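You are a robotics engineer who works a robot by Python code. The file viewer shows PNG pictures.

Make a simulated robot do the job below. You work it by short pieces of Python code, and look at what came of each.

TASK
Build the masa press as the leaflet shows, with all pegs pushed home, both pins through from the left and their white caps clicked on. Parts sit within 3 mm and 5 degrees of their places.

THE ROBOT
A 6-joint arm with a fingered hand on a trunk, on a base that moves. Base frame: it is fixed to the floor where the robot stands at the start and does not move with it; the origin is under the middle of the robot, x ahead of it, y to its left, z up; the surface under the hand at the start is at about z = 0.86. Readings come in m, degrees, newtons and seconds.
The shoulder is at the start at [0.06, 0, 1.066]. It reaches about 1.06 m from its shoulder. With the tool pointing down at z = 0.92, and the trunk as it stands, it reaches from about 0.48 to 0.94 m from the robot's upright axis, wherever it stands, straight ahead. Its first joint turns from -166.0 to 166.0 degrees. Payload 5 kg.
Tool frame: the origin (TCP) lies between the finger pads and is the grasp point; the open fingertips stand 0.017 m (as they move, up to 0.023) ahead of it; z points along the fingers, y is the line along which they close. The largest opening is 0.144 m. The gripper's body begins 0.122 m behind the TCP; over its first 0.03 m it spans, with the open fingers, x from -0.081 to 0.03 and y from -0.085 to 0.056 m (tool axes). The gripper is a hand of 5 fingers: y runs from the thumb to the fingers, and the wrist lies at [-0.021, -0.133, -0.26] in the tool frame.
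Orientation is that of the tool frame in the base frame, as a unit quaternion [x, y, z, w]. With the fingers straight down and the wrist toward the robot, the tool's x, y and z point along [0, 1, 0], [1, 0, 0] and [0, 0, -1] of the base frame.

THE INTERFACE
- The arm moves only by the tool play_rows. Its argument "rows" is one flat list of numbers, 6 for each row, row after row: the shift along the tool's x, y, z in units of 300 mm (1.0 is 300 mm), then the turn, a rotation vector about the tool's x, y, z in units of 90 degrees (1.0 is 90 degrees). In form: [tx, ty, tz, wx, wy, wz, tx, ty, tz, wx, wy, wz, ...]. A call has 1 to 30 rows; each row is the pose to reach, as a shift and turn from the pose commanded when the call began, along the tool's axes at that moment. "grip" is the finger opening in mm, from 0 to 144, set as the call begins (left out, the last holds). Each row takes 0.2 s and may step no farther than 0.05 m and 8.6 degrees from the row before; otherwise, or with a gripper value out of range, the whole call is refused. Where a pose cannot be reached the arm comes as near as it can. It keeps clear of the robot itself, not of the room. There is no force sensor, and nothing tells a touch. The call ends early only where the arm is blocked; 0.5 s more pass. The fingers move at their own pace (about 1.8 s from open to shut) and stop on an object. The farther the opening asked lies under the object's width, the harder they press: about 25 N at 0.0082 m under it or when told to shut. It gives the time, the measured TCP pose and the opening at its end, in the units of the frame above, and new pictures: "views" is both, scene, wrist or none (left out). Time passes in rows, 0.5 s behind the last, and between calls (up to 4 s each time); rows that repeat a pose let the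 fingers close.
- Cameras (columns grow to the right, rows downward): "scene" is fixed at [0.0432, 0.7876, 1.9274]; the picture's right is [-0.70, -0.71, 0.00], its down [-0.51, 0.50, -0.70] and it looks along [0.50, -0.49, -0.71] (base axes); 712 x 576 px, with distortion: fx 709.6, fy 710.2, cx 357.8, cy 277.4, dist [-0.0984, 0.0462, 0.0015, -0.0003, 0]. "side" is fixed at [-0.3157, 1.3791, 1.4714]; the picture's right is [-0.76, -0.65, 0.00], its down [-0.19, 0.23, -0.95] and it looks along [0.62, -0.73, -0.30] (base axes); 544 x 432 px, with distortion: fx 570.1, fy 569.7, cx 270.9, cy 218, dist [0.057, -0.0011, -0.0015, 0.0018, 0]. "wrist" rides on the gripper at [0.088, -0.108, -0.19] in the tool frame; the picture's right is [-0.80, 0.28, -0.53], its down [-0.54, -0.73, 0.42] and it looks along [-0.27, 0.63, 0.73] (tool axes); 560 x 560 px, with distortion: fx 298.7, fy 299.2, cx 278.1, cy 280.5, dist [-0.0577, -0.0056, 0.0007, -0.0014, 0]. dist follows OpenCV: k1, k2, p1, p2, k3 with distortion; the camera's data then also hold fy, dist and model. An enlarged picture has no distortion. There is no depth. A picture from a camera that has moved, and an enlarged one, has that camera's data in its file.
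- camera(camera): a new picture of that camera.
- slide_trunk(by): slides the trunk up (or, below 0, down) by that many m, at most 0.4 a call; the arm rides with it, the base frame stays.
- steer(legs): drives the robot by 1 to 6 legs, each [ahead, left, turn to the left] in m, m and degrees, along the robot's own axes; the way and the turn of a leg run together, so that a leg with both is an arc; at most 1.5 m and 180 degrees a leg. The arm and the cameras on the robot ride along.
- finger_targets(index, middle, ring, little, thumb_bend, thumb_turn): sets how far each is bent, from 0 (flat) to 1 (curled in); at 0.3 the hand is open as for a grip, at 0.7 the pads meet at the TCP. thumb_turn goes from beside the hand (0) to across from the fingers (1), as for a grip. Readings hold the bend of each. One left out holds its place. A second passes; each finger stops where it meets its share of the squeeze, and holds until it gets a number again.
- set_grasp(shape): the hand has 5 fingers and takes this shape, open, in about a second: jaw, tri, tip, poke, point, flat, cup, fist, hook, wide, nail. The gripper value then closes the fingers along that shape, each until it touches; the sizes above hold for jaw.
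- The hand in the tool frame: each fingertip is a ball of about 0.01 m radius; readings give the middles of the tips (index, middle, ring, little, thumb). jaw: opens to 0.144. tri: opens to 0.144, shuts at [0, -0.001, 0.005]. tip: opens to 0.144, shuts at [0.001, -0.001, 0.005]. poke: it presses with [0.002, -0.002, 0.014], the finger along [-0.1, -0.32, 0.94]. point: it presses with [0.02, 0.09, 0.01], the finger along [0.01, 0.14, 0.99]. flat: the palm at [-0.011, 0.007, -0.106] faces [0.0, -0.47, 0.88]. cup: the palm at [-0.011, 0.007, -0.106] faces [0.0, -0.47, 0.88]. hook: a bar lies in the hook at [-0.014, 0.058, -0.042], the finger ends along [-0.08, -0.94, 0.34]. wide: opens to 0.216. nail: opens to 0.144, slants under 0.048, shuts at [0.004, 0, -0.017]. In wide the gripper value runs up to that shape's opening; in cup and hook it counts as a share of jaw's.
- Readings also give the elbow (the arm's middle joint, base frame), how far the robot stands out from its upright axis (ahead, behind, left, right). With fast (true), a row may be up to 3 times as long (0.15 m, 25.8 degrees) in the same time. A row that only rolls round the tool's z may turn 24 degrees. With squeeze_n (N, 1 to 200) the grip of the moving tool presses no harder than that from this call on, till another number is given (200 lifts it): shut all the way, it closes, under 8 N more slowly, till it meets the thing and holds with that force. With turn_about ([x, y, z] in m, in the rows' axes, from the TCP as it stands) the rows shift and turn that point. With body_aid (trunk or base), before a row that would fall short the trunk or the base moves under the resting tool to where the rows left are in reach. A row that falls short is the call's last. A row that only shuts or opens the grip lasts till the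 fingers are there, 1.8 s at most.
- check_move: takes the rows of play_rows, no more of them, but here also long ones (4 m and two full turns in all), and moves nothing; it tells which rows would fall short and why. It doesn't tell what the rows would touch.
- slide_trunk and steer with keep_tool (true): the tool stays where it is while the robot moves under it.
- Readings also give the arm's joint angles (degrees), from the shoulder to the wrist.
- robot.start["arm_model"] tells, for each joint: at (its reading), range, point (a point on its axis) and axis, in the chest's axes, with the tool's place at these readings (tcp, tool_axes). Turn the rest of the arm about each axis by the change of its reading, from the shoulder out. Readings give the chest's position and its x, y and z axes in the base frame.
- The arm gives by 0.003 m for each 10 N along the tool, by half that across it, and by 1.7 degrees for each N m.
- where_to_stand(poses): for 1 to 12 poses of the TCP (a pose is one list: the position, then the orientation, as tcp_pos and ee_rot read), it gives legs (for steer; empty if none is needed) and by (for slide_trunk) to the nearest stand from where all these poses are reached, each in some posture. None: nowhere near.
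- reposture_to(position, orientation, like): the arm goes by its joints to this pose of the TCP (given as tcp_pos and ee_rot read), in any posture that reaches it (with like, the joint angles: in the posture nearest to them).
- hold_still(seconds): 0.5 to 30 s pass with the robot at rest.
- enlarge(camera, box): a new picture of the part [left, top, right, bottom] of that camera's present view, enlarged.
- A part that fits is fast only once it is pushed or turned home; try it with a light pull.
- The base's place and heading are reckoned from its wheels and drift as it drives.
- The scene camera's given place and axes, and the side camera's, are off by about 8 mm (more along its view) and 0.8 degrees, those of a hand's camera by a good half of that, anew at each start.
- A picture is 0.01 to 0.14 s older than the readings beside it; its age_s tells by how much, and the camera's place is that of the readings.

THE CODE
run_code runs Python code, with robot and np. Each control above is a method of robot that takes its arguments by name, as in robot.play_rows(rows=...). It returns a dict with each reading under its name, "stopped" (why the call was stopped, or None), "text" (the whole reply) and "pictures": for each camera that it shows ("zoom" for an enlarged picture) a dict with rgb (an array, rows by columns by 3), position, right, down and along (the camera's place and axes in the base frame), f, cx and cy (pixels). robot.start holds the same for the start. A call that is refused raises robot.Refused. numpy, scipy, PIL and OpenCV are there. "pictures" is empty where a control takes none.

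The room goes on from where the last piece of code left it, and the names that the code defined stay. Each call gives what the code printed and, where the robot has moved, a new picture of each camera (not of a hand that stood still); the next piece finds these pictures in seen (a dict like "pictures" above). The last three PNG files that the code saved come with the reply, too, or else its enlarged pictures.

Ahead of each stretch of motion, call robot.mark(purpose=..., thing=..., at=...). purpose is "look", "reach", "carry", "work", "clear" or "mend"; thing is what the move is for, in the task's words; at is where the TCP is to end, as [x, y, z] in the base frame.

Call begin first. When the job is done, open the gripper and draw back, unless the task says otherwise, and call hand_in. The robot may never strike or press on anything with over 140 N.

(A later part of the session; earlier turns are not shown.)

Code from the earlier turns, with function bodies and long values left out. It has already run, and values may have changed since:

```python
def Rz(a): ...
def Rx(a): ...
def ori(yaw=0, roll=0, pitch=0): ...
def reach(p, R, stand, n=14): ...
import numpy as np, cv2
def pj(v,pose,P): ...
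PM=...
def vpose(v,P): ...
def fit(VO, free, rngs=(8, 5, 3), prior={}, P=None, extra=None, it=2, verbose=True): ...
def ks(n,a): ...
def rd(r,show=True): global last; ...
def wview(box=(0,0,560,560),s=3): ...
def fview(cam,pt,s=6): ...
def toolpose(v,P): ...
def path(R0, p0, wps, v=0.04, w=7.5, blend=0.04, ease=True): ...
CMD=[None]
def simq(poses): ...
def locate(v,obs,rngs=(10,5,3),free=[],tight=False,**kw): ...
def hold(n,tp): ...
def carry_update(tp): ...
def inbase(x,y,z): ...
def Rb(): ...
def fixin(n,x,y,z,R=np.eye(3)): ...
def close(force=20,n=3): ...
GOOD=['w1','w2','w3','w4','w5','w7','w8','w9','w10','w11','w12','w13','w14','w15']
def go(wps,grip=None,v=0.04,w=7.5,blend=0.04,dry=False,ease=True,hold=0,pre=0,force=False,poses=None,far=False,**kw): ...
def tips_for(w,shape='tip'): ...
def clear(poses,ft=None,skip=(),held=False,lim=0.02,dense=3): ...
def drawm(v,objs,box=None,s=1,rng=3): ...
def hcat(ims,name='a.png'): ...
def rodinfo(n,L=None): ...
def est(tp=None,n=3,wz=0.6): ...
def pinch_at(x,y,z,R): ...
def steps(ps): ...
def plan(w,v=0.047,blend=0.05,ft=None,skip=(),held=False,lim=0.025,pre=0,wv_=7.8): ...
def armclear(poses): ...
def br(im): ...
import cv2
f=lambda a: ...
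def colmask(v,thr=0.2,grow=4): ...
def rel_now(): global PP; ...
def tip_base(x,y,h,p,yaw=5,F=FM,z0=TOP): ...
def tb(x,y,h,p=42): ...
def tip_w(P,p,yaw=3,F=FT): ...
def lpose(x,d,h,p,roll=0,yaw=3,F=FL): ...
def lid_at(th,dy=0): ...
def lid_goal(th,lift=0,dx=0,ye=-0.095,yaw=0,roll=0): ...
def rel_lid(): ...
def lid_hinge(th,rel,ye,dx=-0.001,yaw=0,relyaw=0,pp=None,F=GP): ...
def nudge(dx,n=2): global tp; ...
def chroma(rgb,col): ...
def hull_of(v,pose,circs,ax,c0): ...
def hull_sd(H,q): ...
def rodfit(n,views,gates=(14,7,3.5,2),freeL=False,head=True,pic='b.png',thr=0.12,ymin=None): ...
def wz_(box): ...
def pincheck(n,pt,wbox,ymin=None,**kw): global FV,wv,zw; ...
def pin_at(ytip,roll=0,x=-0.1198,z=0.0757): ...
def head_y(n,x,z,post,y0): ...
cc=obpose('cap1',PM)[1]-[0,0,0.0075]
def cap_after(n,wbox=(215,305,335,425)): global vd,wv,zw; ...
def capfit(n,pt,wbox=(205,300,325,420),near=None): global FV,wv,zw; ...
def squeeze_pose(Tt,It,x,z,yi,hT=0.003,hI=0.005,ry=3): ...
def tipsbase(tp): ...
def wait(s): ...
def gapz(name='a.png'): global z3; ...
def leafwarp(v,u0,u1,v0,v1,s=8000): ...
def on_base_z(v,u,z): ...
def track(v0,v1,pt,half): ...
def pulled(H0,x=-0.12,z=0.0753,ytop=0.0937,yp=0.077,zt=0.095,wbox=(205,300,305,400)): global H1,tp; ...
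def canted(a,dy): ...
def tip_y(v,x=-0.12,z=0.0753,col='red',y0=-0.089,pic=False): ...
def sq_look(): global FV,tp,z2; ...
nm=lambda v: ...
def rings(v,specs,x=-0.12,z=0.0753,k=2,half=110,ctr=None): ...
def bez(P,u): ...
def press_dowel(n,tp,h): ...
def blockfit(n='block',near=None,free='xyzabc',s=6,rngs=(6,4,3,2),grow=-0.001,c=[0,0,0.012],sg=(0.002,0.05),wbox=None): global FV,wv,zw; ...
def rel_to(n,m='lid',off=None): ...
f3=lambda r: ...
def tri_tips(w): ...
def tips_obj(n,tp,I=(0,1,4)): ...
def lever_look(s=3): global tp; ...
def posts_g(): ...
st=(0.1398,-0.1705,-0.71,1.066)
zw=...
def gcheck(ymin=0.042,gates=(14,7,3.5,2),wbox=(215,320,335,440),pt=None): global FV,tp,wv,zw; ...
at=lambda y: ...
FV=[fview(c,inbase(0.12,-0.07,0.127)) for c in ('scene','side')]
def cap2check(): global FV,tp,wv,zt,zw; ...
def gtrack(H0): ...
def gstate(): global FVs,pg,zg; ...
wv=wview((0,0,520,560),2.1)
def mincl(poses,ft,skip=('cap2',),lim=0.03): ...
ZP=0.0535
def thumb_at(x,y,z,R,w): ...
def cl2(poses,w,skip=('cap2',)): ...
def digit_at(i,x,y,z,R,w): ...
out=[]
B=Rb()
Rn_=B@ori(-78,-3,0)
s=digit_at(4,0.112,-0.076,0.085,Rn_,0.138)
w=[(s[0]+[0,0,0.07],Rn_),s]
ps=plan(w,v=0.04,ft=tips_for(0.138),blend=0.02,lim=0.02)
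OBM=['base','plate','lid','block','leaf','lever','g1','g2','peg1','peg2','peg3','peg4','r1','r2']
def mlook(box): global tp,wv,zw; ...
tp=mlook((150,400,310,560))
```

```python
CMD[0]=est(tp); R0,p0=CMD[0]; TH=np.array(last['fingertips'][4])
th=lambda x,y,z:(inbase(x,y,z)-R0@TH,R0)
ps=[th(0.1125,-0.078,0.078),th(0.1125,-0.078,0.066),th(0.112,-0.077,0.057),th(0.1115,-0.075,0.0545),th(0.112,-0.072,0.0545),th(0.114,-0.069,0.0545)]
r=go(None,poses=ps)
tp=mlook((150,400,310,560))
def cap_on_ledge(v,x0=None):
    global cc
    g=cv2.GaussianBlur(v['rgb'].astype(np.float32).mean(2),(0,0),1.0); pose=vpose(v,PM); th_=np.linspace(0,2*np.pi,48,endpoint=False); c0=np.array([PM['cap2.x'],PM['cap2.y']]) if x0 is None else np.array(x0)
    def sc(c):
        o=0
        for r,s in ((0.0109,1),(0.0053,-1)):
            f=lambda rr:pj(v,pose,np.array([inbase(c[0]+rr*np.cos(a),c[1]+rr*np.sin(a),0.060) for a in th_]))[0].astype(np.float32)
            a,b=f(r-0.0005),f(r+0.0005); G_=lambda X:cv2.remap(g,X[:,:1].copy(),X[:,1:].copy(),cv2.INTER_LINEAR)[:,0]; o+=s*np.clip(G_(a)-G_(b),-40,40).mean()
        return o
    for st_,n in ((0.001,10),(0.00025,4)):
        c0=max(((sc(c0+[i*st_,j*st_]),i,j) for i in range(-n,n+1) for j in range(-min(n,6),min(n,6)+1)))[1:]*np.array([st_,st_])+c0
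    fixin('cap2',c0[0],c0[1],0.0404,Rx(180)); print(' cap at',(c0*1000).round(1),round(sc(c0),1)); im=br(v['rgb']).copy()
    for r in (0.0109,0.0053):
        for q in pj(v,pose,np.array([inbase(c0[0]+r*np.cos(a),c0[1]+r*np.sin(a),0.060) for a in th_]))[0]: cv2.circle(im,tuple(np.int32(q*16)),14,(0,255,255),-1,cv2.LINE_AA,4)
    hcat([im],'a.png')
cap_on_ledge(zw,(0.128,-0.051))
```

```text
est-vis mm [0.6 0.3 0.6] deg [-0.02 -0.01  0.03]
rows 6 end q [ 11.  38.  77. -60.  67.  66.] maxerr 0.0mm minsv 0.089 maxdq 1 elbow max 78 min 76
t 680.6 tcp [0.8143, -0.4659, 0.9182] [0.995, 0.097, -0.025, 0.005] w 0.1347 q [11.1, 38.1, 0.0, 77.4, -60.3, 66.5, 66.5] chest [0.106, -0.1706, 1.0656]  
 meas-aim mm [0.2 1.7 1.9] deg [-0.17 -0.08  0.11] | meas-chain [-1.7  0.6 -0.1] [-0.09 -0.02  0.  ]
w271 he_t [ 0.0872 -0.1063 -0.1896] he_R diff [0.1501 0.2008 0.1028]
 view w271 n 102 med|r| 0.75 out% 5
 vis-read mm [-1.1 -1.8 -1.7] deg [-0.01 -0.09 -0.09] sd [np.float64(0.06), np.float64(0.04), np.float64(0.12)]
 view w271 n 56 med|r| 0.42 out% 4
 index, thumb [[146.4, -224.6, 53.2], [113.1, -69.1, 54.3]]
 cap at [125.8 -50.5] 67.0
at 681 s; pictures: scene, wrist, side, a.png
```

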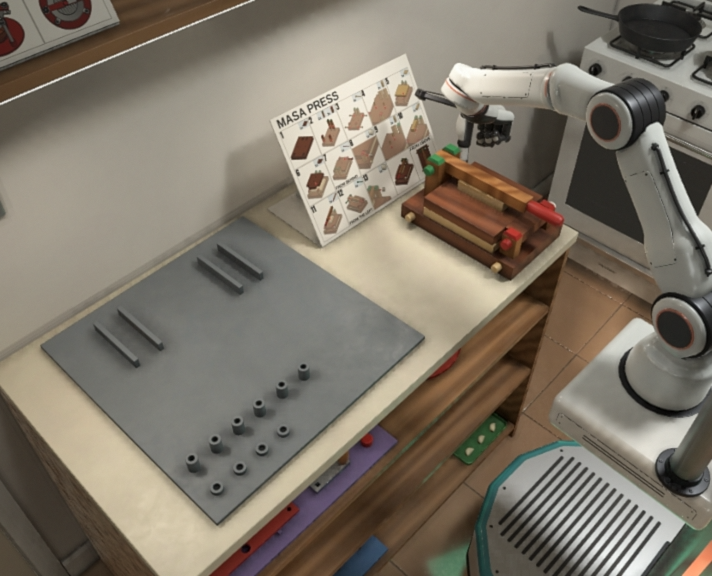

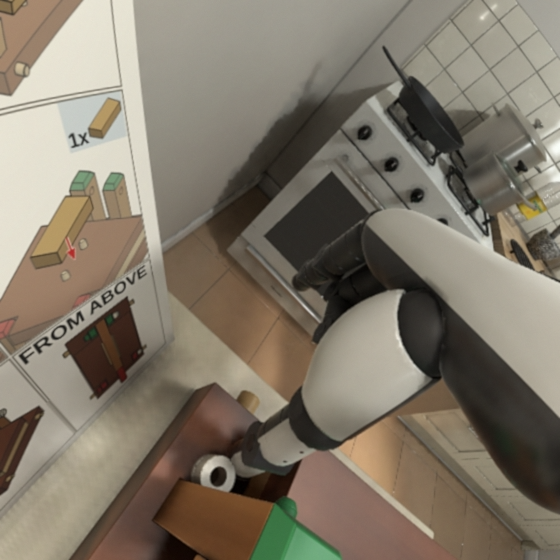

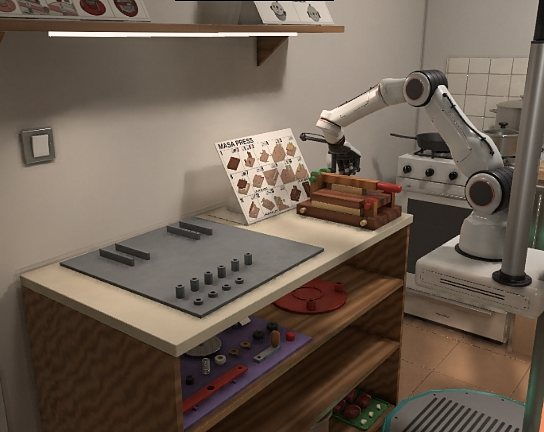

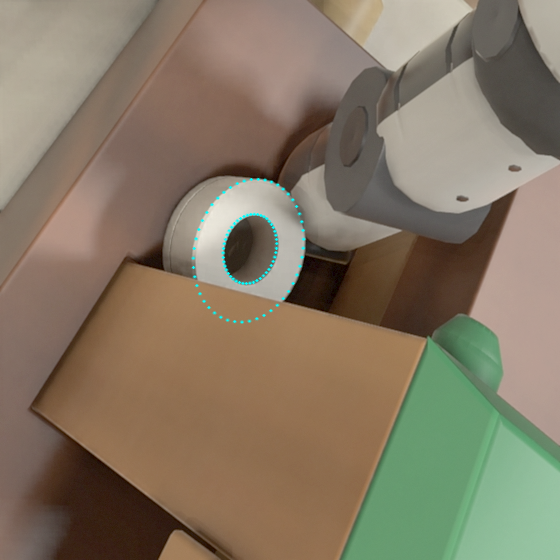

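```python
ps=[th(0.1155,-0.067,0.0545),th(0.1165,-0.0645,0.0545),th(0.1175,-0.0615,0.0545),th(0.1185,-0.059,0.0545)]
r=go(None,poses=ps)
tp=mlook((130,400,290,560)); cap_on_ledge(zw,(0.138,-0.051))
```

```text
rows 4 end q [ 10.  39.  77. -61.  67.  67.] maxerr 0.0mm minsv 0.089 maxdq 0 elbow max 77 min 77
t 682.5 tcp [0.8202, -0.4586, 0.9173] [0.995, 0.096, -0.026, 0.004] w 0.136 q [10.3, 38.6, 0.0, 76.5, -60.4, 67.4, 66.5] chest [0.106, -0.1706, 1.0656]  
 meas-aim mm [ 1.6 -0.8  1. ] deg [-0.07  0.05 -0.  ] | meas-chain [-0.3 -1.9 -0.9] [ 0.    0.11 -0.11]
w272 he_t [ 0.087  -0.1083 -0.1887] he_R diff [ 0.1126  0.2906 -0.1149]
 view w272 n 103 med|r| 0.6 out% 10
 vis-read mm [-1.6 -0.   0.8] deg [-0.04 -0.01 -0.17] sd [np.float64(0.06), np.float64(0.04), np.float64(0.12)]
 view w272 n 45 med|r| 0.47 out% 4
 index, thumb [[151.4, -215.4, 54.8], [118.9, -59.5, 55.1]]
 cap at [141.  -50.8] 78.9
at 683 s; pictures: scene, wrist, side, a.png
```

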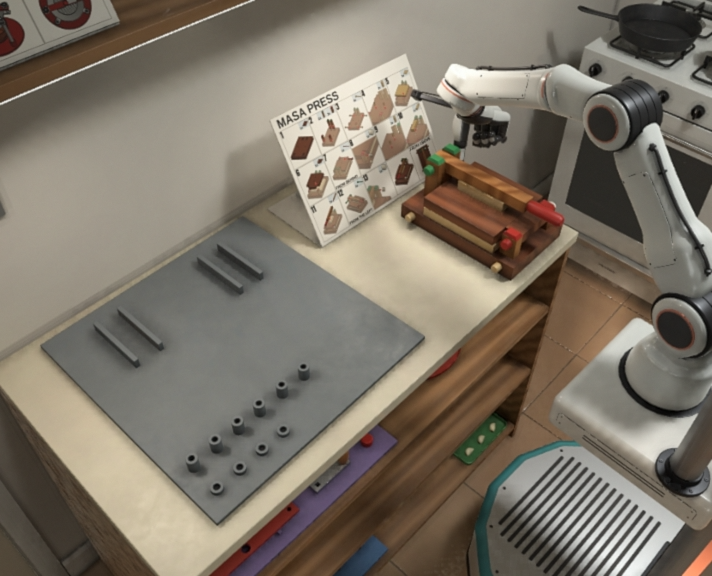

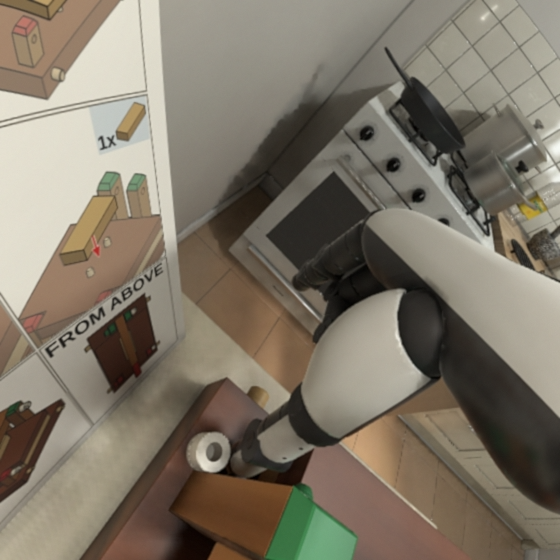

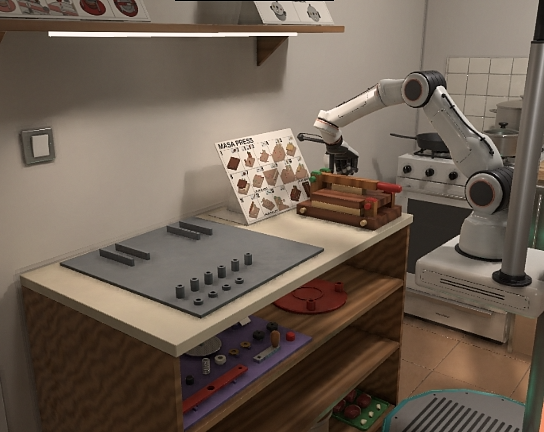

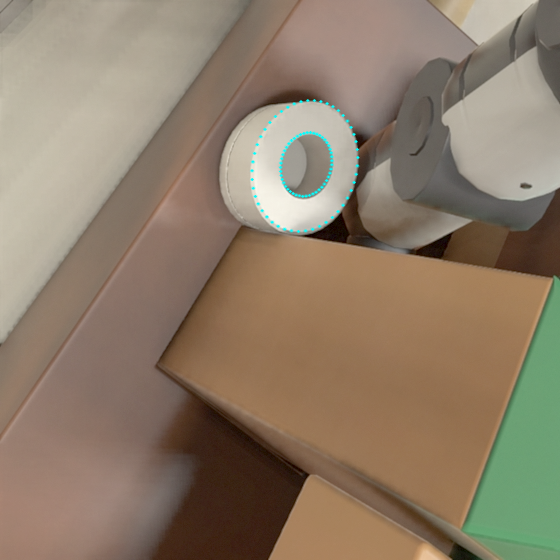

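```python
fixin('gpin',0.1205,0.0543,0.1262,Rx(-90))
for cx,cy in ((0.141,-0.0508),(0.1445,-0.0503),(0.1465,-0.050)):
    best=[]
    for yaw in (30,36,42,48,54,60):
        for ro in (4,8,12,16,20):
          for pit in (0,-5,5):
            R_=B@ori(yaw,ro,pit); g=pinch_at(cx,cy,0.0535,R_); c=clear([(g[0]-R_[:,2]*d,R_) for d in (0.1,0.075,0.05,0.025,0)],ft=tips_for(0.028),skip=('cap2','base'),lim=0.03,dense=1); best.append((c[0][0],yaw,ro,pit,[x[:3] for x in c[:3]]))
    best.sort(reverse=True); print((cx,cy)); [print('   ',b) for b in best[:3]+[b for b in best if b[2]>=12 and b[3]==0][:2]]
print(f3(reach(pinch_at(0.1445,-0.05,0.0535,B@ori(48,12))[0],B@ori(48,12),st)))
```

```text
(0.141, -0.0508)
    (7.9, 48, 4, -5, [(7.9, 'lid', 'thumb'), (8.3, 'gpin', 'thumbtip'), (9.3, 'g2', 'indextip')])
    (7.7, 54, 12, 5, [(7.7, 'g2', 'indextip'), (9.4, 'lid', 'thumb'), (10.1, 'leaf', 'little')])
    (7.6, 54, 4, 0, [(7.6, 'g2', 'indextip'), (7.8, 'lid', 'thumb'), (12.0, 'lever', 'index')])
    (6.4, 48, 12, 0, [(6.4, 'leaf', 'little'), (8.6, 'lid', 'thumb'), (9.3, 'g2', 'indextip')])
    (6.1, 54, 12, 0, [(6.1, 'leaf', 'little'), (7.3, 'g2', 'indextip'), (12.0, 'lid', 'thumb')])
(0.1445, -0.0503)
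    (11.1, 54, 4, 0, [(11.1, 'g2', 'indextip'), (11.2, 'lid', 'thumb'), (12.8, 'leaf', 'little')])
    (10.9, 54, 8, 5, [(10.9, 'lid', 'thumb'), (11.2, 'g2', 'indextip'), (11.9, 'peg3', 'thumbtip')])
    (9.1, 60, 8, 5, [(9.1, 'g2', 'indextip'), (12.4, 'leaf', 'little'), (12.5, 'lever', 'index')])
    (6.1, 36, 12, 0, [(6.1, 'lid', 'thumb'), (6.4, 'leaf', 'little'), (12.4, 'peg3', 'thumbtip')])
    (4.9, 30, 16, 0, [(4.9, 'lid', 'thumb'), (5.2, 'leaf', 'little'), (12.2, 'peg3', 'thumbtip')])
(0.1465, -0.05)
    (11.1, 54, 4, 0, [(11.1, 'leaf', 'little'), (13.1, 'g2', 'indextip'), (13.2, 'lid', 'thumb')])
    (11.0, 60, 4, 0, [(11.0, 'g2', 'indextip'), (12.0, 'leaf', 'little'), (13.0, 'lever', 'index')])
    (10.7, 54, 4, 5, [(10.7, 'lid', 'thumb'), (12.8, 'peg3', 'thumbtip'), (13.2, 'g2', 'indextip')])
    (5.6, 30, 12, 0, [(5.6, 'lid', 'thumb'), (7.4, 'leaf', 'little'), (12.5, 'peg3', 'thumbtip')])
    (4.7, 36, 12, 0, [(4.7, 'leaf', 'little'), (8.1, 'lid', 'thumb'), (12.8, 'peg3', 'thumbtip')])
([25, 56, 50, 11, 95, -110], 0.0, 0.064)
at 683 s; pictures: none, as the robot has not moved
```

```python
fixin('gpin',0.1205,0.0593,0.1262,Rx(-90))
CMD[0]=est(tp); R0,p0=CMD[0]; TH=np.array(last['fingertips'][4]); Rh=B@ori(-88)
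thR=lambda x,y,z,R:(inbase(x,y,z)-R@TH,R)
w=[thR(0.1155,-0.072,0.060,R0),thR(0.116,-0.080,0.10,R0),thR(0.118,-0.075,0.185,R0),thR(0.1205,0.075,0.19,Rh),thR(0.1205,0.082,0.15,Rh),thR(0.1205,0.078,0.129,Rh)]
ps=[thR(0.117,-0.064,0.055,R0),thR(0.1155,-0.072,0.060,R0)]
sv_=CMD[0]; CMD[0]=(R0,ps[-1][0]); ps+=path(*CMD[0],w[1:],0.036,6.0,0.02); CMD[0]=sv_
print(steps(ps)[0],simq(ps)[0]); print(clear(ps,lim=0.02),armclear(ps)); print(clear([thR(0.1205,0.064,0.129,Rh)],lim=0.015))
```

```text
est-vis mm [-0.1  0.5 -0.9] deg [ 0.02 -0.08  0.13]
[ 5. 10. 14. 30. 35. 34. 27. 35. 35. 35. 27. 30. 14.] rows 13 end q [ -2.  32.  77. -64.  88.  74.] maxerr 0.0mm minsv 0.080 maxdq 4 elbow max 77 min 67
[(2.4, 'base', 'thumbtip', 0), (4.4, 'cap2', 'thumbtip', 0), (5.1, 'g2', 'middle', 12), (6.3, 'gpin', 'thumbtip', 12), (8.8, 'lid', 'thumbtip', 2), (10.0, 'plate', 'thumbtip', 1), (12.8, 'peg3', 'thumbtip', 0), (16.9, 'lever', 'middle', 12)] {'g2': (0.055, 0), 'shelf': (0.05, 6)}
[(-7.3, 'gpin', 'thumbtip', 0), (6.3, 'g2', 'middle', 0), (8.0, 'g1', 'thumbtip', 0)]
at 683 s; pictures: none, as the robot has not moved
```

```python
Rh=B@ori(-88,0,6)
w=[thR(0.116,-0.080,0.10,R0),thR(0.118,-0.075,0.185,R0),thR(0.1205,0.075,0.19,Rh),thR(0.1205,0.082,0.15,Rh),thR(0.1205,0.078,0.128,Rh)]
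ps=[thR(0.117,-0.064,0.055,R0),thR(0.1155,-0.072,0.060,R0)]
sv_=CMD[0]; CMD[0]=(R0,ps[-1][0]); ps+=path(*CMD[0],w,0.036,6.0,0.02); CMD[0]=sv_
print(clear(ps,lim=0.02),armclear(ps))
robot.mark(purpose='mend',thing='green pin: push it flush again',at=[float(x) for x in thR(0.1205,0.0645,0.128,Rh)[0]])
r=go(None,poses=ps)
def flook():
    global FV
    tp=mlook((170,400,330,560)); FV=[fview(c,inbase(0.12,0.046,0.127)) for c in ('scene','side')]; hcat([br(drawm(zw,OBM+['gpin']))]+[br(v['rgb']) for v in FV],'a.png'); return tp
tp=flook()
```

```text
[(2.4, 'base', 'thumbtip', 0), (4.4, 'cap2', 'thumbtip', 0), (7.5, 'gpin', 'thumbtip', 12), (8.8, 'lid', 'thumbtip', 2), (10.0, 'plate', 'thumbtip', 1), (12.8, 'peg3', 'thumbtip', 0), (14.4, 'g2', 'thumbtip', 0)] {'g2': (0.055, 0), 'shelf': (0.051, 6)}
rows 13 end q [ -5.  32.  78. -71.  90.  77.] maxerr 0.0mm minsv 0.080 maxdq 5 elbow max 78 min 67
t 685.6 tcp [0.8089, -0.3208, 0.9998] [0.999, 0.011, -0.001, 0.05] w 0.136 q [-4.7, 31.8, 0.0, 77.6, -71.1, 90.2, 76.5] chest [0.1058, -0.1698, 1.0669]  
 meas-aim mm [0.2 0.8 0.6] deg [0.27 0.21 0.2 ] | meas-chain [-1.6 -0.4 -0.3] [0.27 0.22 0.02]
w273 he_t [ 0.0867 -0.1075 -0.1897] he_R diff [-0.0515  0.2652 -0.0818]
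 view w273 n 375 med|r| 0.8 out% 4
 vis-read mm [-0.2 -0.9 -0.7] deg [-0.09  0.01 -0.09] sd [np.float64(0.04), np.float64(0.07), np.float64(0.1)]
 view w273 n 278 med|r| 0.84 out% 5
 index, thumb [[126.2, -80.5, 143.4], [120.3, 77.9, 128.1]]
at 686 s; pictures: scene, wrist, side, a.png
```

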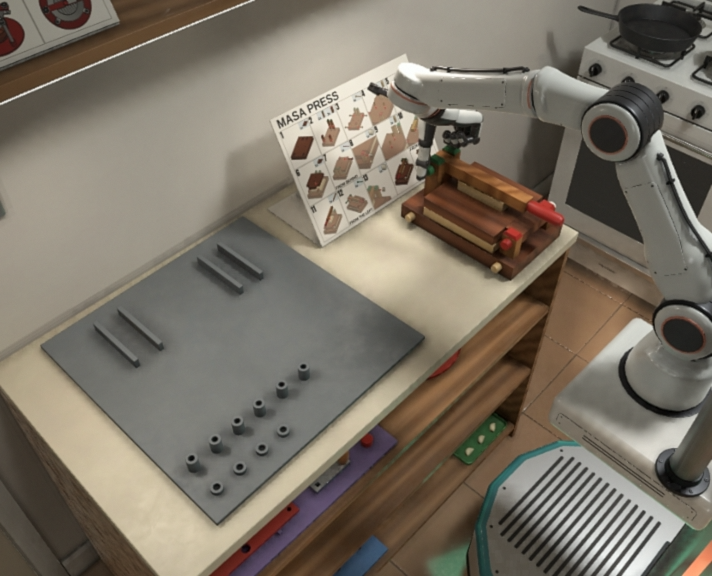

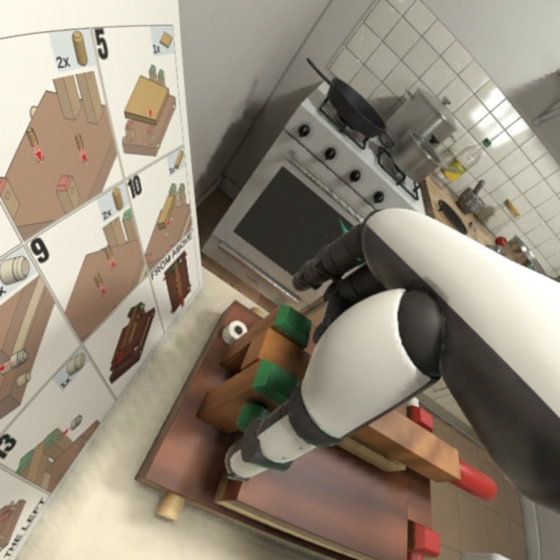

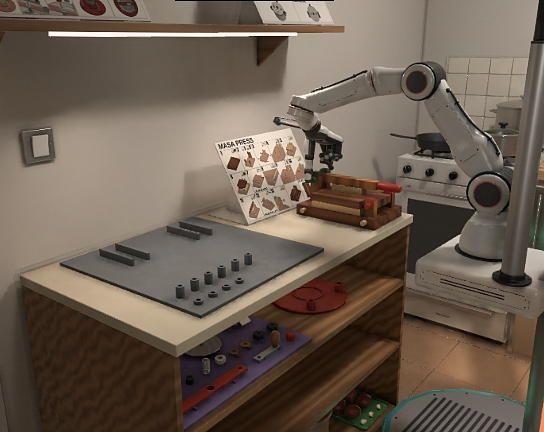

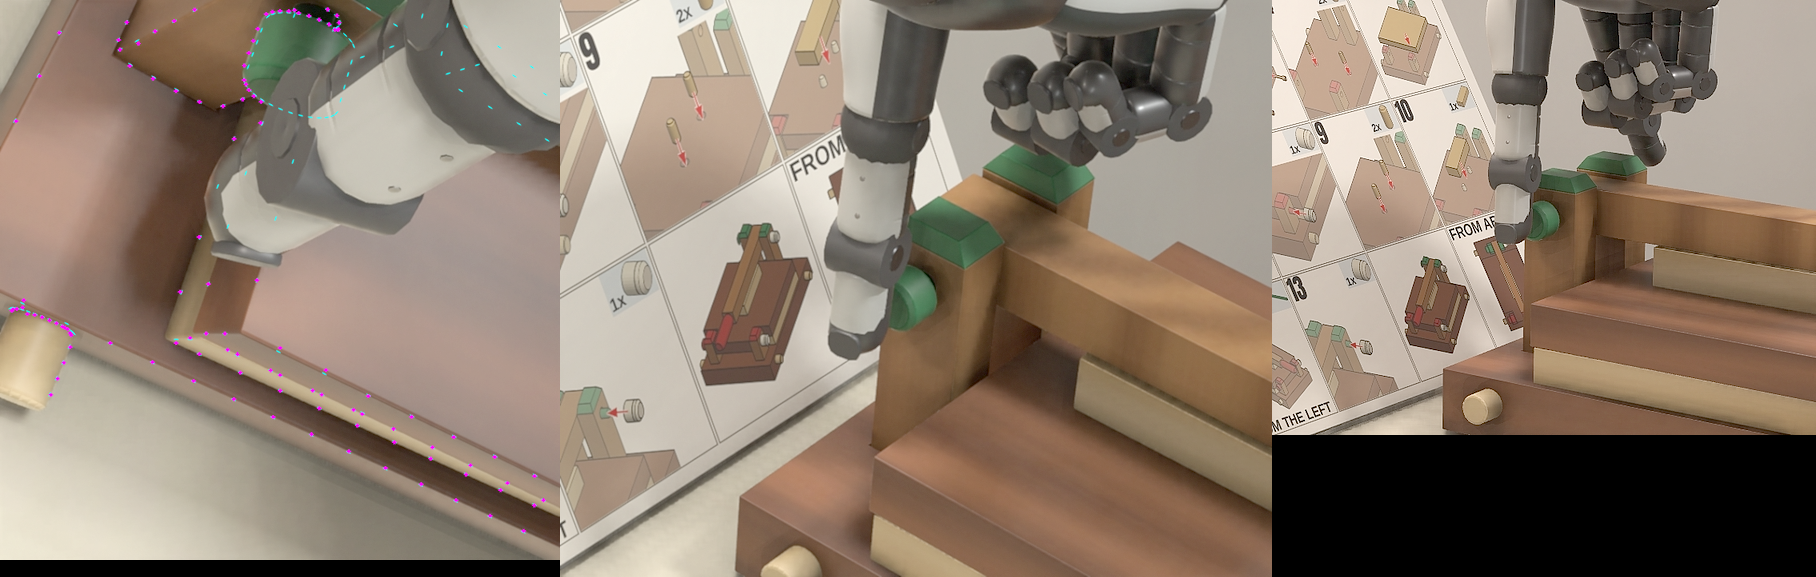

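```python
CMD[0]=est(tp); R0,p0=CMD[0]; TH=np.array(last['fingertips'][4]); H0=FV
ps=[thR(0.1205,y,0.1275,R0) for y in (0.074,0.070,0.067,0.0652,0.0642)]
r=go(None,poses=ps); tp=flook(); GOOD.remove(wv['id'])
for a,b in zip(H0,FV): print(a['cam'],'g1 dy',track(a,b,inbase(0.104,0.024,0.145),14))
```

```text
est-vis mm [0.4 0.3 0.3] deg [-0.05 -0.05  0.02]
rows 5 end q [ -3.  32.  78. -71.  89.  77.] maxerr 0.0mm minsv 0.092 maxdq 0 elbow max 78 min 78
t 687.0 tcp [0.8092, -0.3347, 0.9985] [0.999, 0.011, -0.001, 0.05] w 0.136 q [-3.4, 31.9, 0.0, 77.6, -70.8, 88.9, 76.2] chest [0.1058, -0.1698, 1.0668]  
 meas-aim mm [0.6 0.8 0.1] deg [0.11 0.05 0.08] | meas-chain [-0.8 -0.1 -0.8] [0.26 0.22 0.02]
w274 he_t [ 0.089  -0.1077 -0.1905] he_R diff [ 0.1059  0.2551 -0.0498]
 view w274 n 332 med|r| 0.75 out% 5
 vis-read mm [-0.6 -1.  -0.8] deg [-0.06  0.04 -0.03] sd [np.float64(0.04), np.float64(0.07), np.float64(0.1)]
 view w274 n 238 med|r| 0.7 out% 2
 index, thumb [[126.4, -94.4, 142.0], [120.9, 64.8, 126.1]]
scene g1 dy (5.09, 0.74)
side g1 dy (-1.79, 0.75)
at 687 s; pictures: scene, wrist, side, a.png
```

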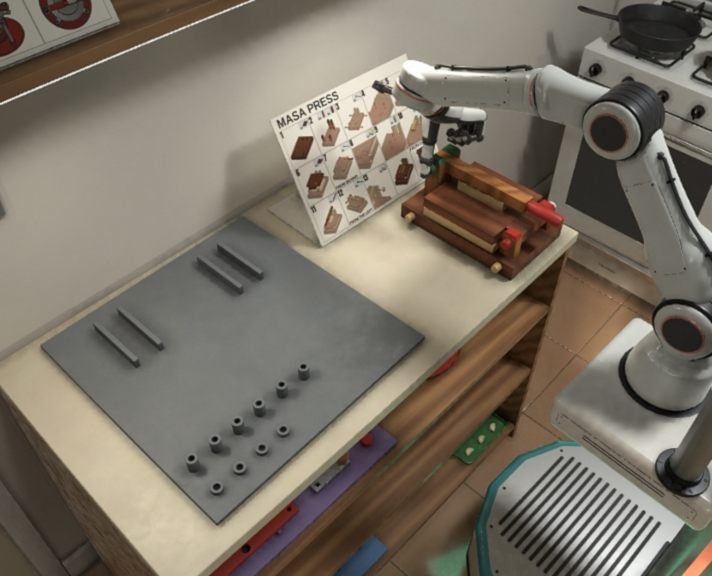

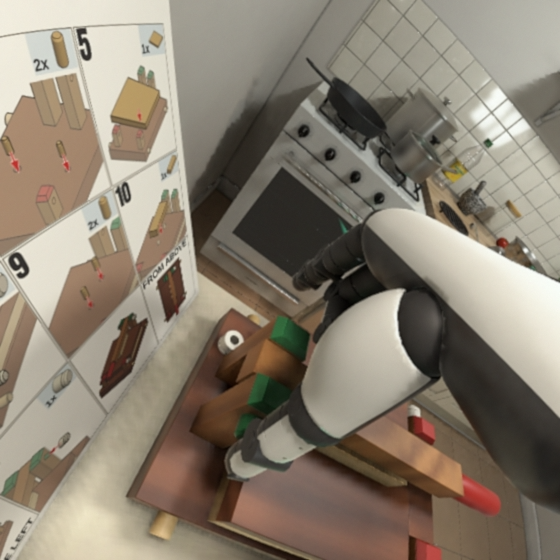

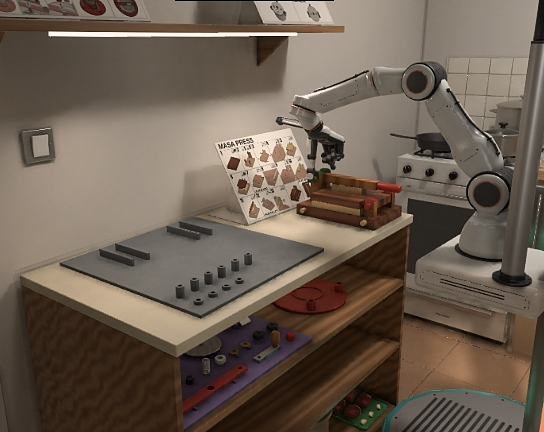

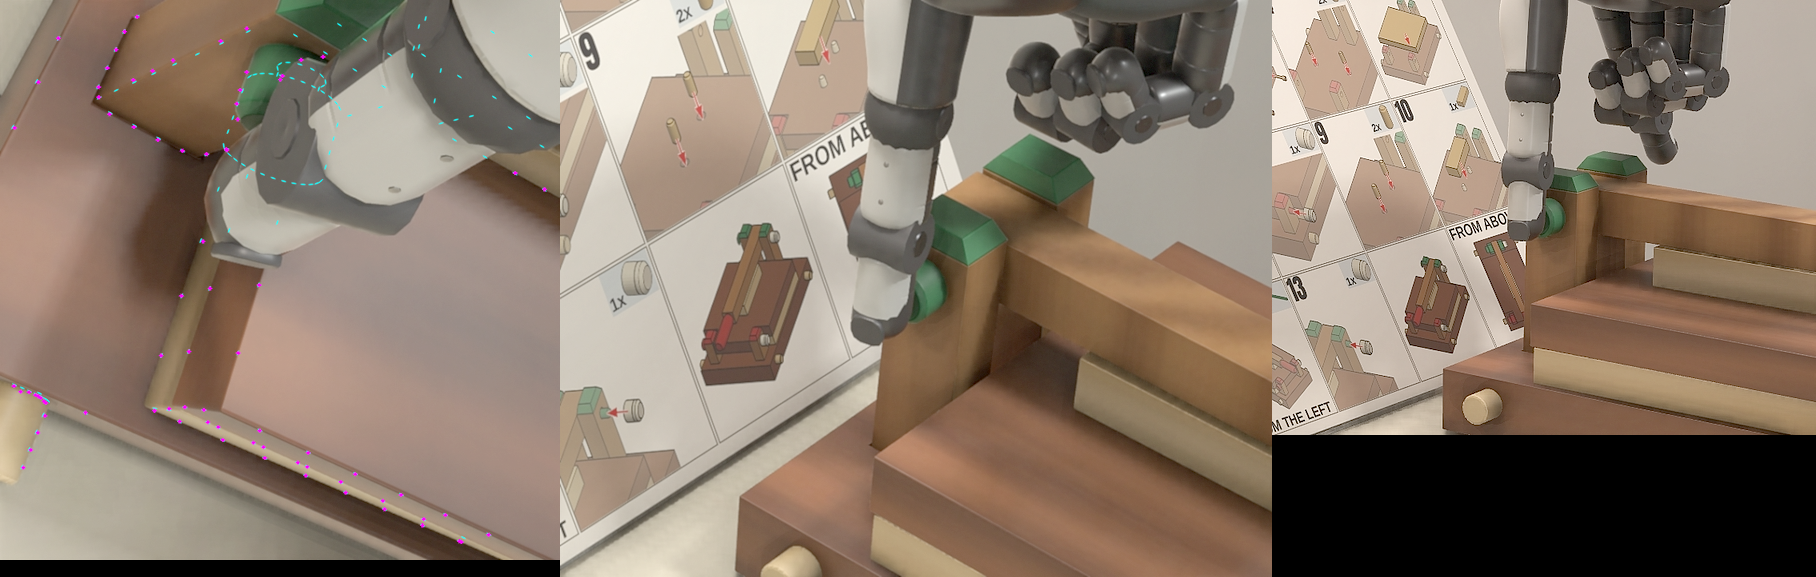

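```python
fixin('gpin',0.1205,0.0543,0.1262,Rx(-90))
R0,p0=CMD[0]
ps=[(p0+B@[0,d,z],R0) for d,z in ((0.001,0),(0.002,0),(0.004,0),(0.009,0.005),(0.012,0.028),(0.010,0.056))]
r=go(None,poses=ps)
Rk_=B@ori(51,10); gk=pinch_at(0.141,-0.0508,0.0535,Rk_)
w=[(inbase(0.105,-0.03,0.215),B@ori(-40,0,-6)),(inbase(0.125,-0.075,0.21),B@ori(25,8,-4)),(gk[0]-Rk_[:,2]*0.11,Rk_),(gk[0]-Rk_[:,2]*0.045,Rk_)]
ps=plan(w,v=0.04,ft=tips_for(0.028),blend=0.02,lim=0.025,wv_=7.8); print(clear(ps[:8],lim=0.03),armclear(ps))
head_y('gpin',0.1205,0.1268,'g1',0.0525)
```

```text
rows 6 end q [ -4.  30.  73. -73.  96.  69.] maxerr 0.0mm minsv 0.086 maxdq 4 elbow max 78 min 73
t 688.7 tcp [0.8087, -0.3256, 1.0551] [0.999, 0.011, -0.001, 0.05] w 0.1346 q [-4.3, 29.8, 0.0, 72.6, -72.6, 96.3, 68.8] chest [0.1058, -0.1698, 1.0668]  
 meas-aim mm [-0.  -0.2  0.7] deg [0.11 0.05 0.08] | meas-chain [-1.4 -1.  -0.1] [0.26 0.21 0.02]
n 22 maxstep 32.0 7.5 | rows 22 end q [  25.   54.   45.    7.  101. -112.] maxerr 0.0mm minsv 0.037 maxdq 13 elbow max 86 min 33
  [(14.4, 'g2', 'indextip', 21), (18.3, 'gpin', 'thumbtip', 20), (20.6, 'lever', 'indextip', 21)]
[] {'shelf': (0.046, 18)}
 view scene325 n 37 med|r| 0.64 out% 0
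 view side325 n 34 med|r| 0.28 out% 3
 post [120.2  27.9  10. ]
   scene head top 54.9 gap 1.2 0.239
   side head top 55.1 gap 1.4 0.246
at 689 s; pictures: scene, wrist, side, b.png
```

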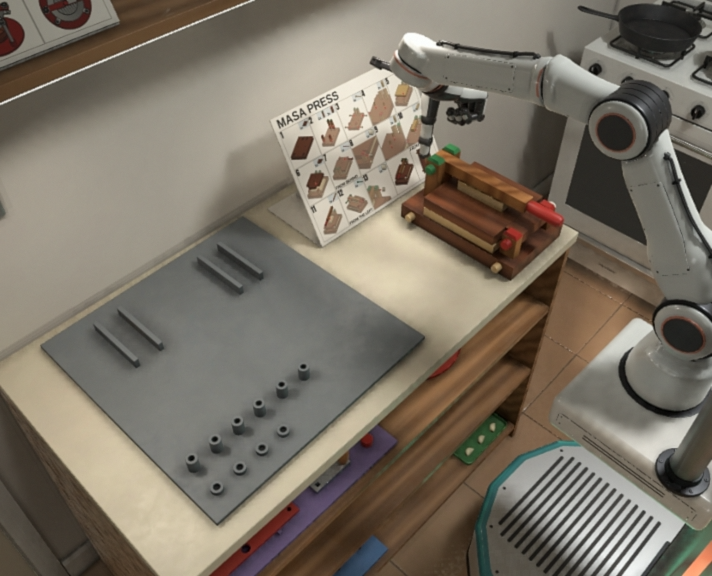

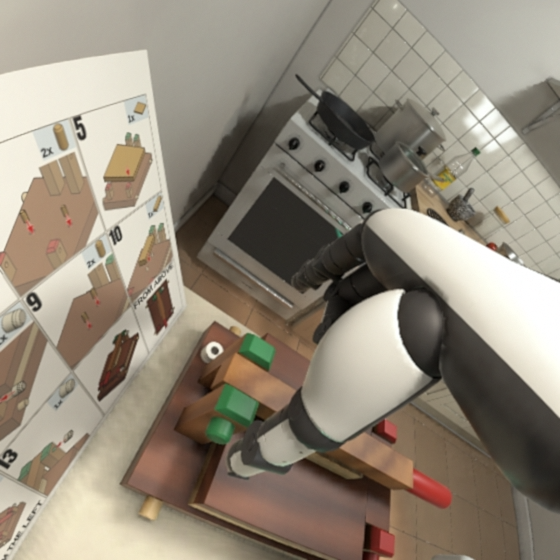

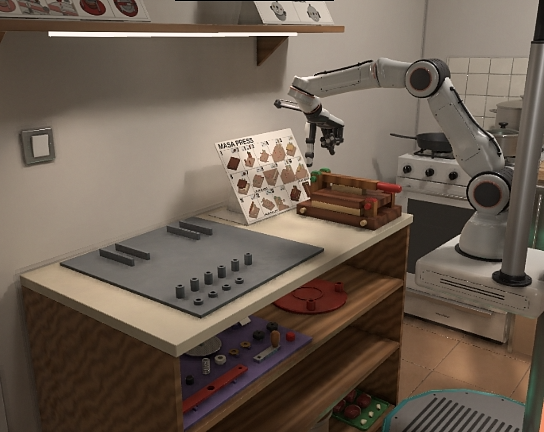

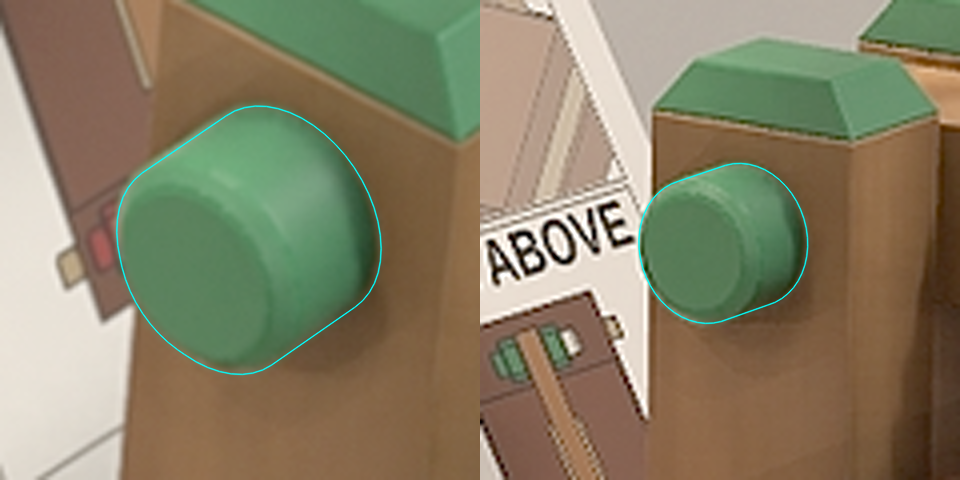

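```python
fixin('gpin',0.1205,0.055,0.1262,Rx(-90))
robot.mark(purpose='mend',thing='white cap: pick it off the ledge',at=[float(x) for x in gk[0]])
r=go(None,poses=ps,grip=28,squeeze_n=200)
tp=mlook((190,300,330,440)); hcat([br(drawm(zw,OBM+['gpin','cap2']))],'b.png')
print(clear([(tp[1],tp[0])],lim=0.025))
```

```text
rows 22 end q [  25.   54.   45.    7.  101. -112.] maxerr 0.0mm minsv 0.037 maxdq 13 elbow max 86 min 33
t 693.6 tcp [0.8323, -0.3784, 0.9603] [0.341, 0.936, 0.032, -0.083] w 0.0272 q [25.2, 54.5, 0.0, 44.5, 7.1, 101.6, -112.2] chest [0.1055, -0.1713, 1.0655]  
 meas-aim mm [-0.3 -1.  -1.1] deg [ 0.28  0.06 -0.1 ] | meas-chain [-1.5 -1.8 -1.9] [ 0.07  0.04 -0.13]
w275 he_t [ 0.0869 -0.1084 -0.1907] he_R diff [-0.0242  0.1935  0.0039]
 view w275 n 220 med|r| 0.69 out% 8
 vis-read mm [-1.   0.9  0.8] deg [-0.08 -0.12 -0.02] sd [np.float64(0.05), np.float64(0.06), np.float64(0.09)]
 view w275 n 139 med|r| 0.8 out% 3
 index, thumb [[160.9, -37.5, 96.5], [130.4, -76.0, 98.3]]
[(12.4, 'g2', 'indextip', 0), (19.3, 'lever', 'indextip', 0), (19.7, 'gpin', 'thumbtip', 0), (24.4, 'lid', 'thumbtip', 0)]
at 694 s; pictures: scene, wrist, side, b.png
```

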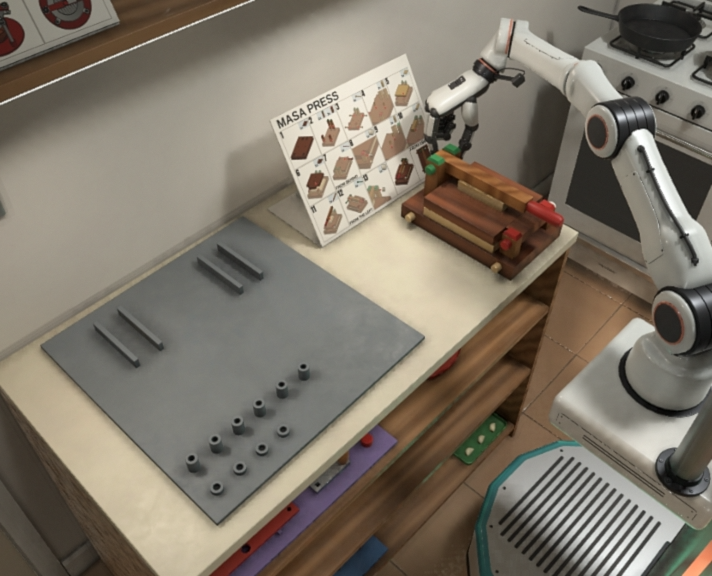

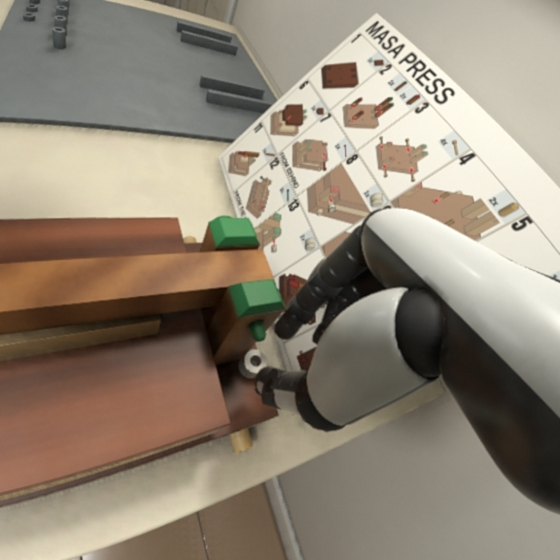

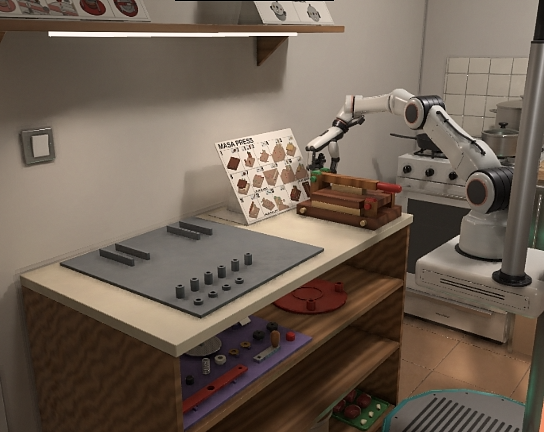

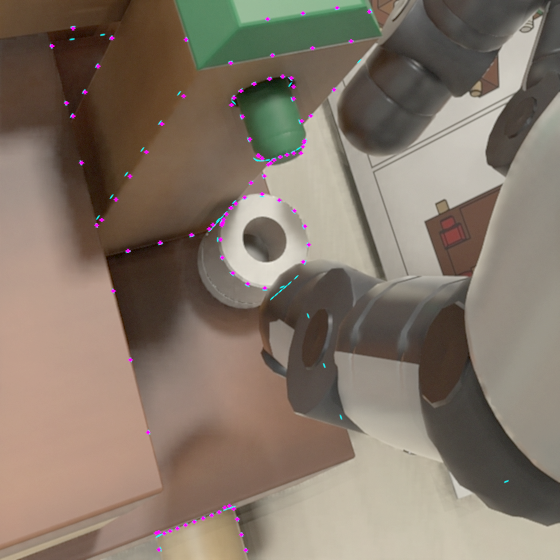

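```python
cap_on_ledge(zw); CMD[0]=est(tp); R0,p0=CMD[0]
mid_=(np.array(last['fingertips'][0])+np.array(last['fingertips'][4]))/2
gk=(inbase(PM['cap2.x'],PM['cap2.y'],0.0538)-Rk_@mid_,Rk_)
ps=path(R0,p0,[(gk[0]-Rk_[:,2]*0.028,Rk_),gk],0.011,5,0.004); print(clear(ps,lim=0.012))
r=go(None,poses=ps)
tp=mlook((210,305,320,415)); cap_on_ledge(zw)
b_=[Rz(51).T@(B.T@(tp[1]+tp[0]@np.array(last['fingertips'][i])-inbase(PM['cap2.x'],PM['cap2.y'],0.060))) for i in (0,4)]; print([(a*1000).round(1) for a in b_])
hcat([br(fview(c,inbase(0.17,-0.06,0.12),5)['rgb']) for c in ('scene','side')],'b.png')
```

```text
cap at [142. -50.] 62.7
 est-vis mm [0.6 0.2 0.3] deg [0.   0.03 0.04]
[(1.4, 'base', 'indextip', 5), (3.5, 'cap2', 'indextip', 5), (7.7, 'leaf', 'little', 5), (8.8, 'g2', 'indextip', 5), (10.1, 'lid', 'thumb', 5)]
rows 6 end q [  25.   54.   52.   11.   94. -113.] maxerr 0.0mm minsv 0.058 maxdq 2 elbow max 52 min 46
t 695.8 tcp [0.8282, -0.37, 0.9181] [0.341, 0.936, 0.032, -0.083] w 0.0279 q [24.8, 54.0, 0.0, 51.3, 10.8, 94.5, -112.8] chest [0.1056, -0.1712, 1.0654]  
 meas-aim mm [0.4 0.6 0.7] deg [ 0.28  0.06 -0.1 ] | meas-chain [-1.6 -0.  -0.1] [ 0.27 -0.02 -0.23]
w276 he_t [ 0.0861 -0.107  -0.1896] he_R diff [0.0682 0.0699 0.015 ]
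 view w276 n 194 med|r| 0.66 out% 4
 vis-read mm [-0.   0.9 -0.4] deg [-0.16 -0.15 -0.06] sd [np.float64(0.05), np.float64(0.04), np.float64(0.05)]
 view w276 n 141 med|r| 0.7 out% 3
 index, thumb [[157.6, -29.3, 53.1], [127.1, -67.7, 55.0]]
 cap at [142. -50.] 52.6
[array([25.9,  0.9, -6.9]), array([-23.2,   0.5,  -5. ])]
at 696 s; pictures: scene, wrist, side, a.png, b.png
```

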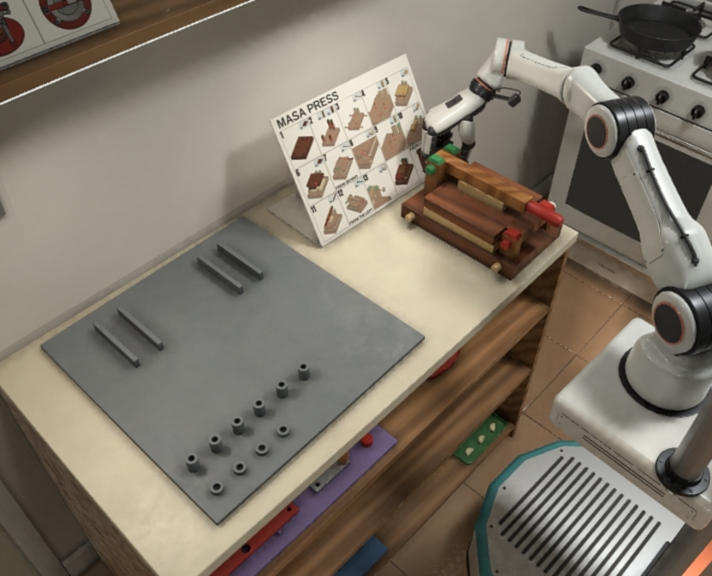

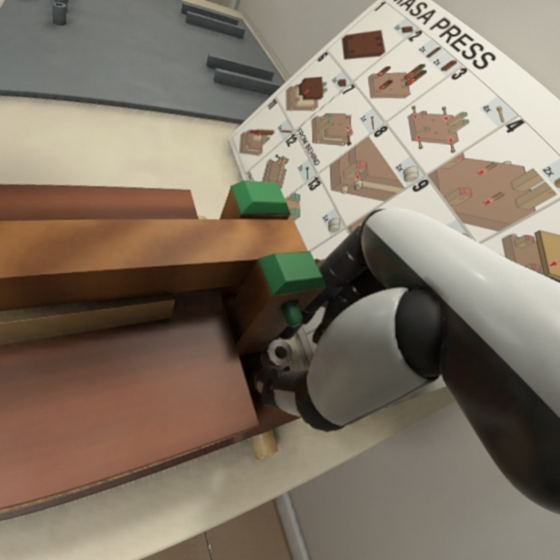

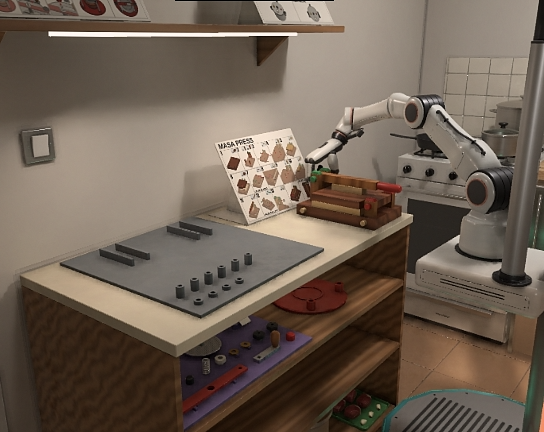

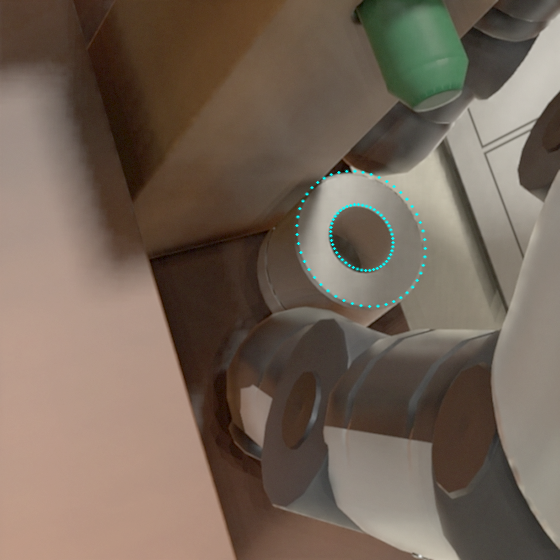

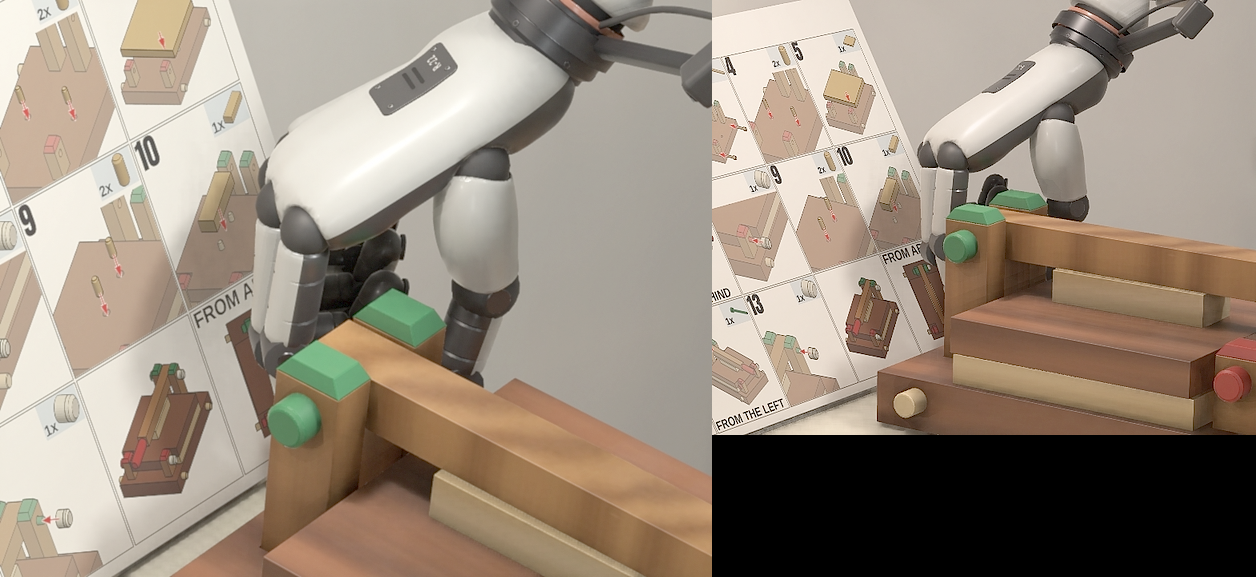

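```python
r=close(18,3)
tp=mlook((210,305,320,415)); cap_on_ledge(zw); hold('cap2',tp)
CMD[0]=est(tp); R0,p0=CMD[0]
ps=[(p0+B@[0.001*k,-0.0022*k,z],R0) for k,z in ((0.6,0.004),(1.4,0.012),(2.4,0.026),(3.4,0.044),(4,0.056))]
print(clear(ps,held=True,lim=0.015,skip=('base',)))
robot.mark(purpose='mend',thing='white cap: lift it off the ledge',at=[float(x) for x in ps[-1][0]])
r=go(None,poses=ps); print(r['fingertips'][0],r['fingertips'][4])
tp=mlook((220,310,320,410)); carry_update(tp); zw.update(col=False); rodinfo('cap2'); hcat([br(drawm(zw,['cap2']))],'b.png')
```

```text
rows 3 end q [  25.   54.   52.   11.   94. -113.] maxerr 0.0mm minsv 0.067 maxdq 1 elbow max 52 min 52
t 697.5 tcp [0.8283, -0.3705, 0.9181] [0.341, 0.936, 0.032, -0.083] w 0.015 q [24.8, 54.0, 0.0, 51.3, 10.9, 94.5, -112.9] chest [0.1056, -0.1713, 1.0655]  
 meas-aim mm [0.5 0.1 0.7] deg [ 0.28  0.06 -0.1 ] | meas-chain [-1.4 -0.5 -0.1] [ 0.28 -0.01 -0.23]
 tips [0.0029, 0.0153, 0.0055] [0.0001, -0.0197, 0.0039]
w277 he_t [ 0.0863 -0.107  -0.1895] he_R diff [0.0313 0.0461 0.0316]
 view w277 n 193 med|r| 0.54 out% 3
 vis-read mm [ 0.1  0.9 -0.6] deg [-0.11 -0.15 -0.07] sd [np.float64(0.05), np.float64(0.04), np.float64(0.05)]
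 view w277 n 138 med|r| 0.53 out% 1
 index, thumb [[150.6, -34.6, 53.9], [130.9, -63.7, 54.8]]
 cap at [143.  -49.5] 43.1
held cap2 t [-0.0029 -0.0011  0.0181] axes [[-0.764, 0.632, -0.133], [-0.622, -0.775, -0.112], [-0.174, -0.003, 0.985]]
 est-vis mm [-0.1 -0.2  0. ] deg [-0.07  0.04  0.07]
[(1.9, 'g2', 'PART', 0), (8.9, 'leaf', 'little', 0), (13.9, 'gpin', 'PART', 4), (14.0, 'lid', 'thumb', 0)]
rows 5 end q [  25.   54.   44.    6.  103. -112.] maxerr 0.0mm minsv 0.055 maxdq 3 elbow max 51 min 44
t 699.0 tcp [0.8331, -0.3803, 0.9742] [0.341, 0.936, 0.032, -0.082] w 0.015 q [25.4, 54.7, 0.0, 42.4, 6.2, 103.5, -112.1] chest [0.1056, -0.1713, 1.0654]  
 meas-aim mm [ 1.1 -1.6  0.6] deg [ 0.15  0.01 -0.  ] | meas-chain [-0.4 -1.4  0. ] [ 0.23 -0.11 -0.23]
[0.0029, 0.0153, 0.0055] [0.0001, -0.0197, 0.0039]
w278 he_t [ 0.0872 -0.1088 -0.1893] he_R diff [-0.0122  0.2309 -0.0041]
 view w278 n 224 med|r| 0.52 out% 4
 vis-read mm [-0.9  0.6 -1. ] deg [-0.08 -0.08 -0.08] sd [np.float64(0.05), np.float64(0.06), np.float64(0.09)]
 view w278 n 194 med|r| 0.5 out% 2
 index, thumb [[154.6, -44.6, 109.5], [134.9, -73.7, 110.4]]
  cap2 top mm [147.  -59.5  96. ] tip [147.  -59.5 115.6] axis [ 0.001   0.0001 -1.    ]
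at 699 s; pictures: scene, wrist, side, a.png, b.png
```

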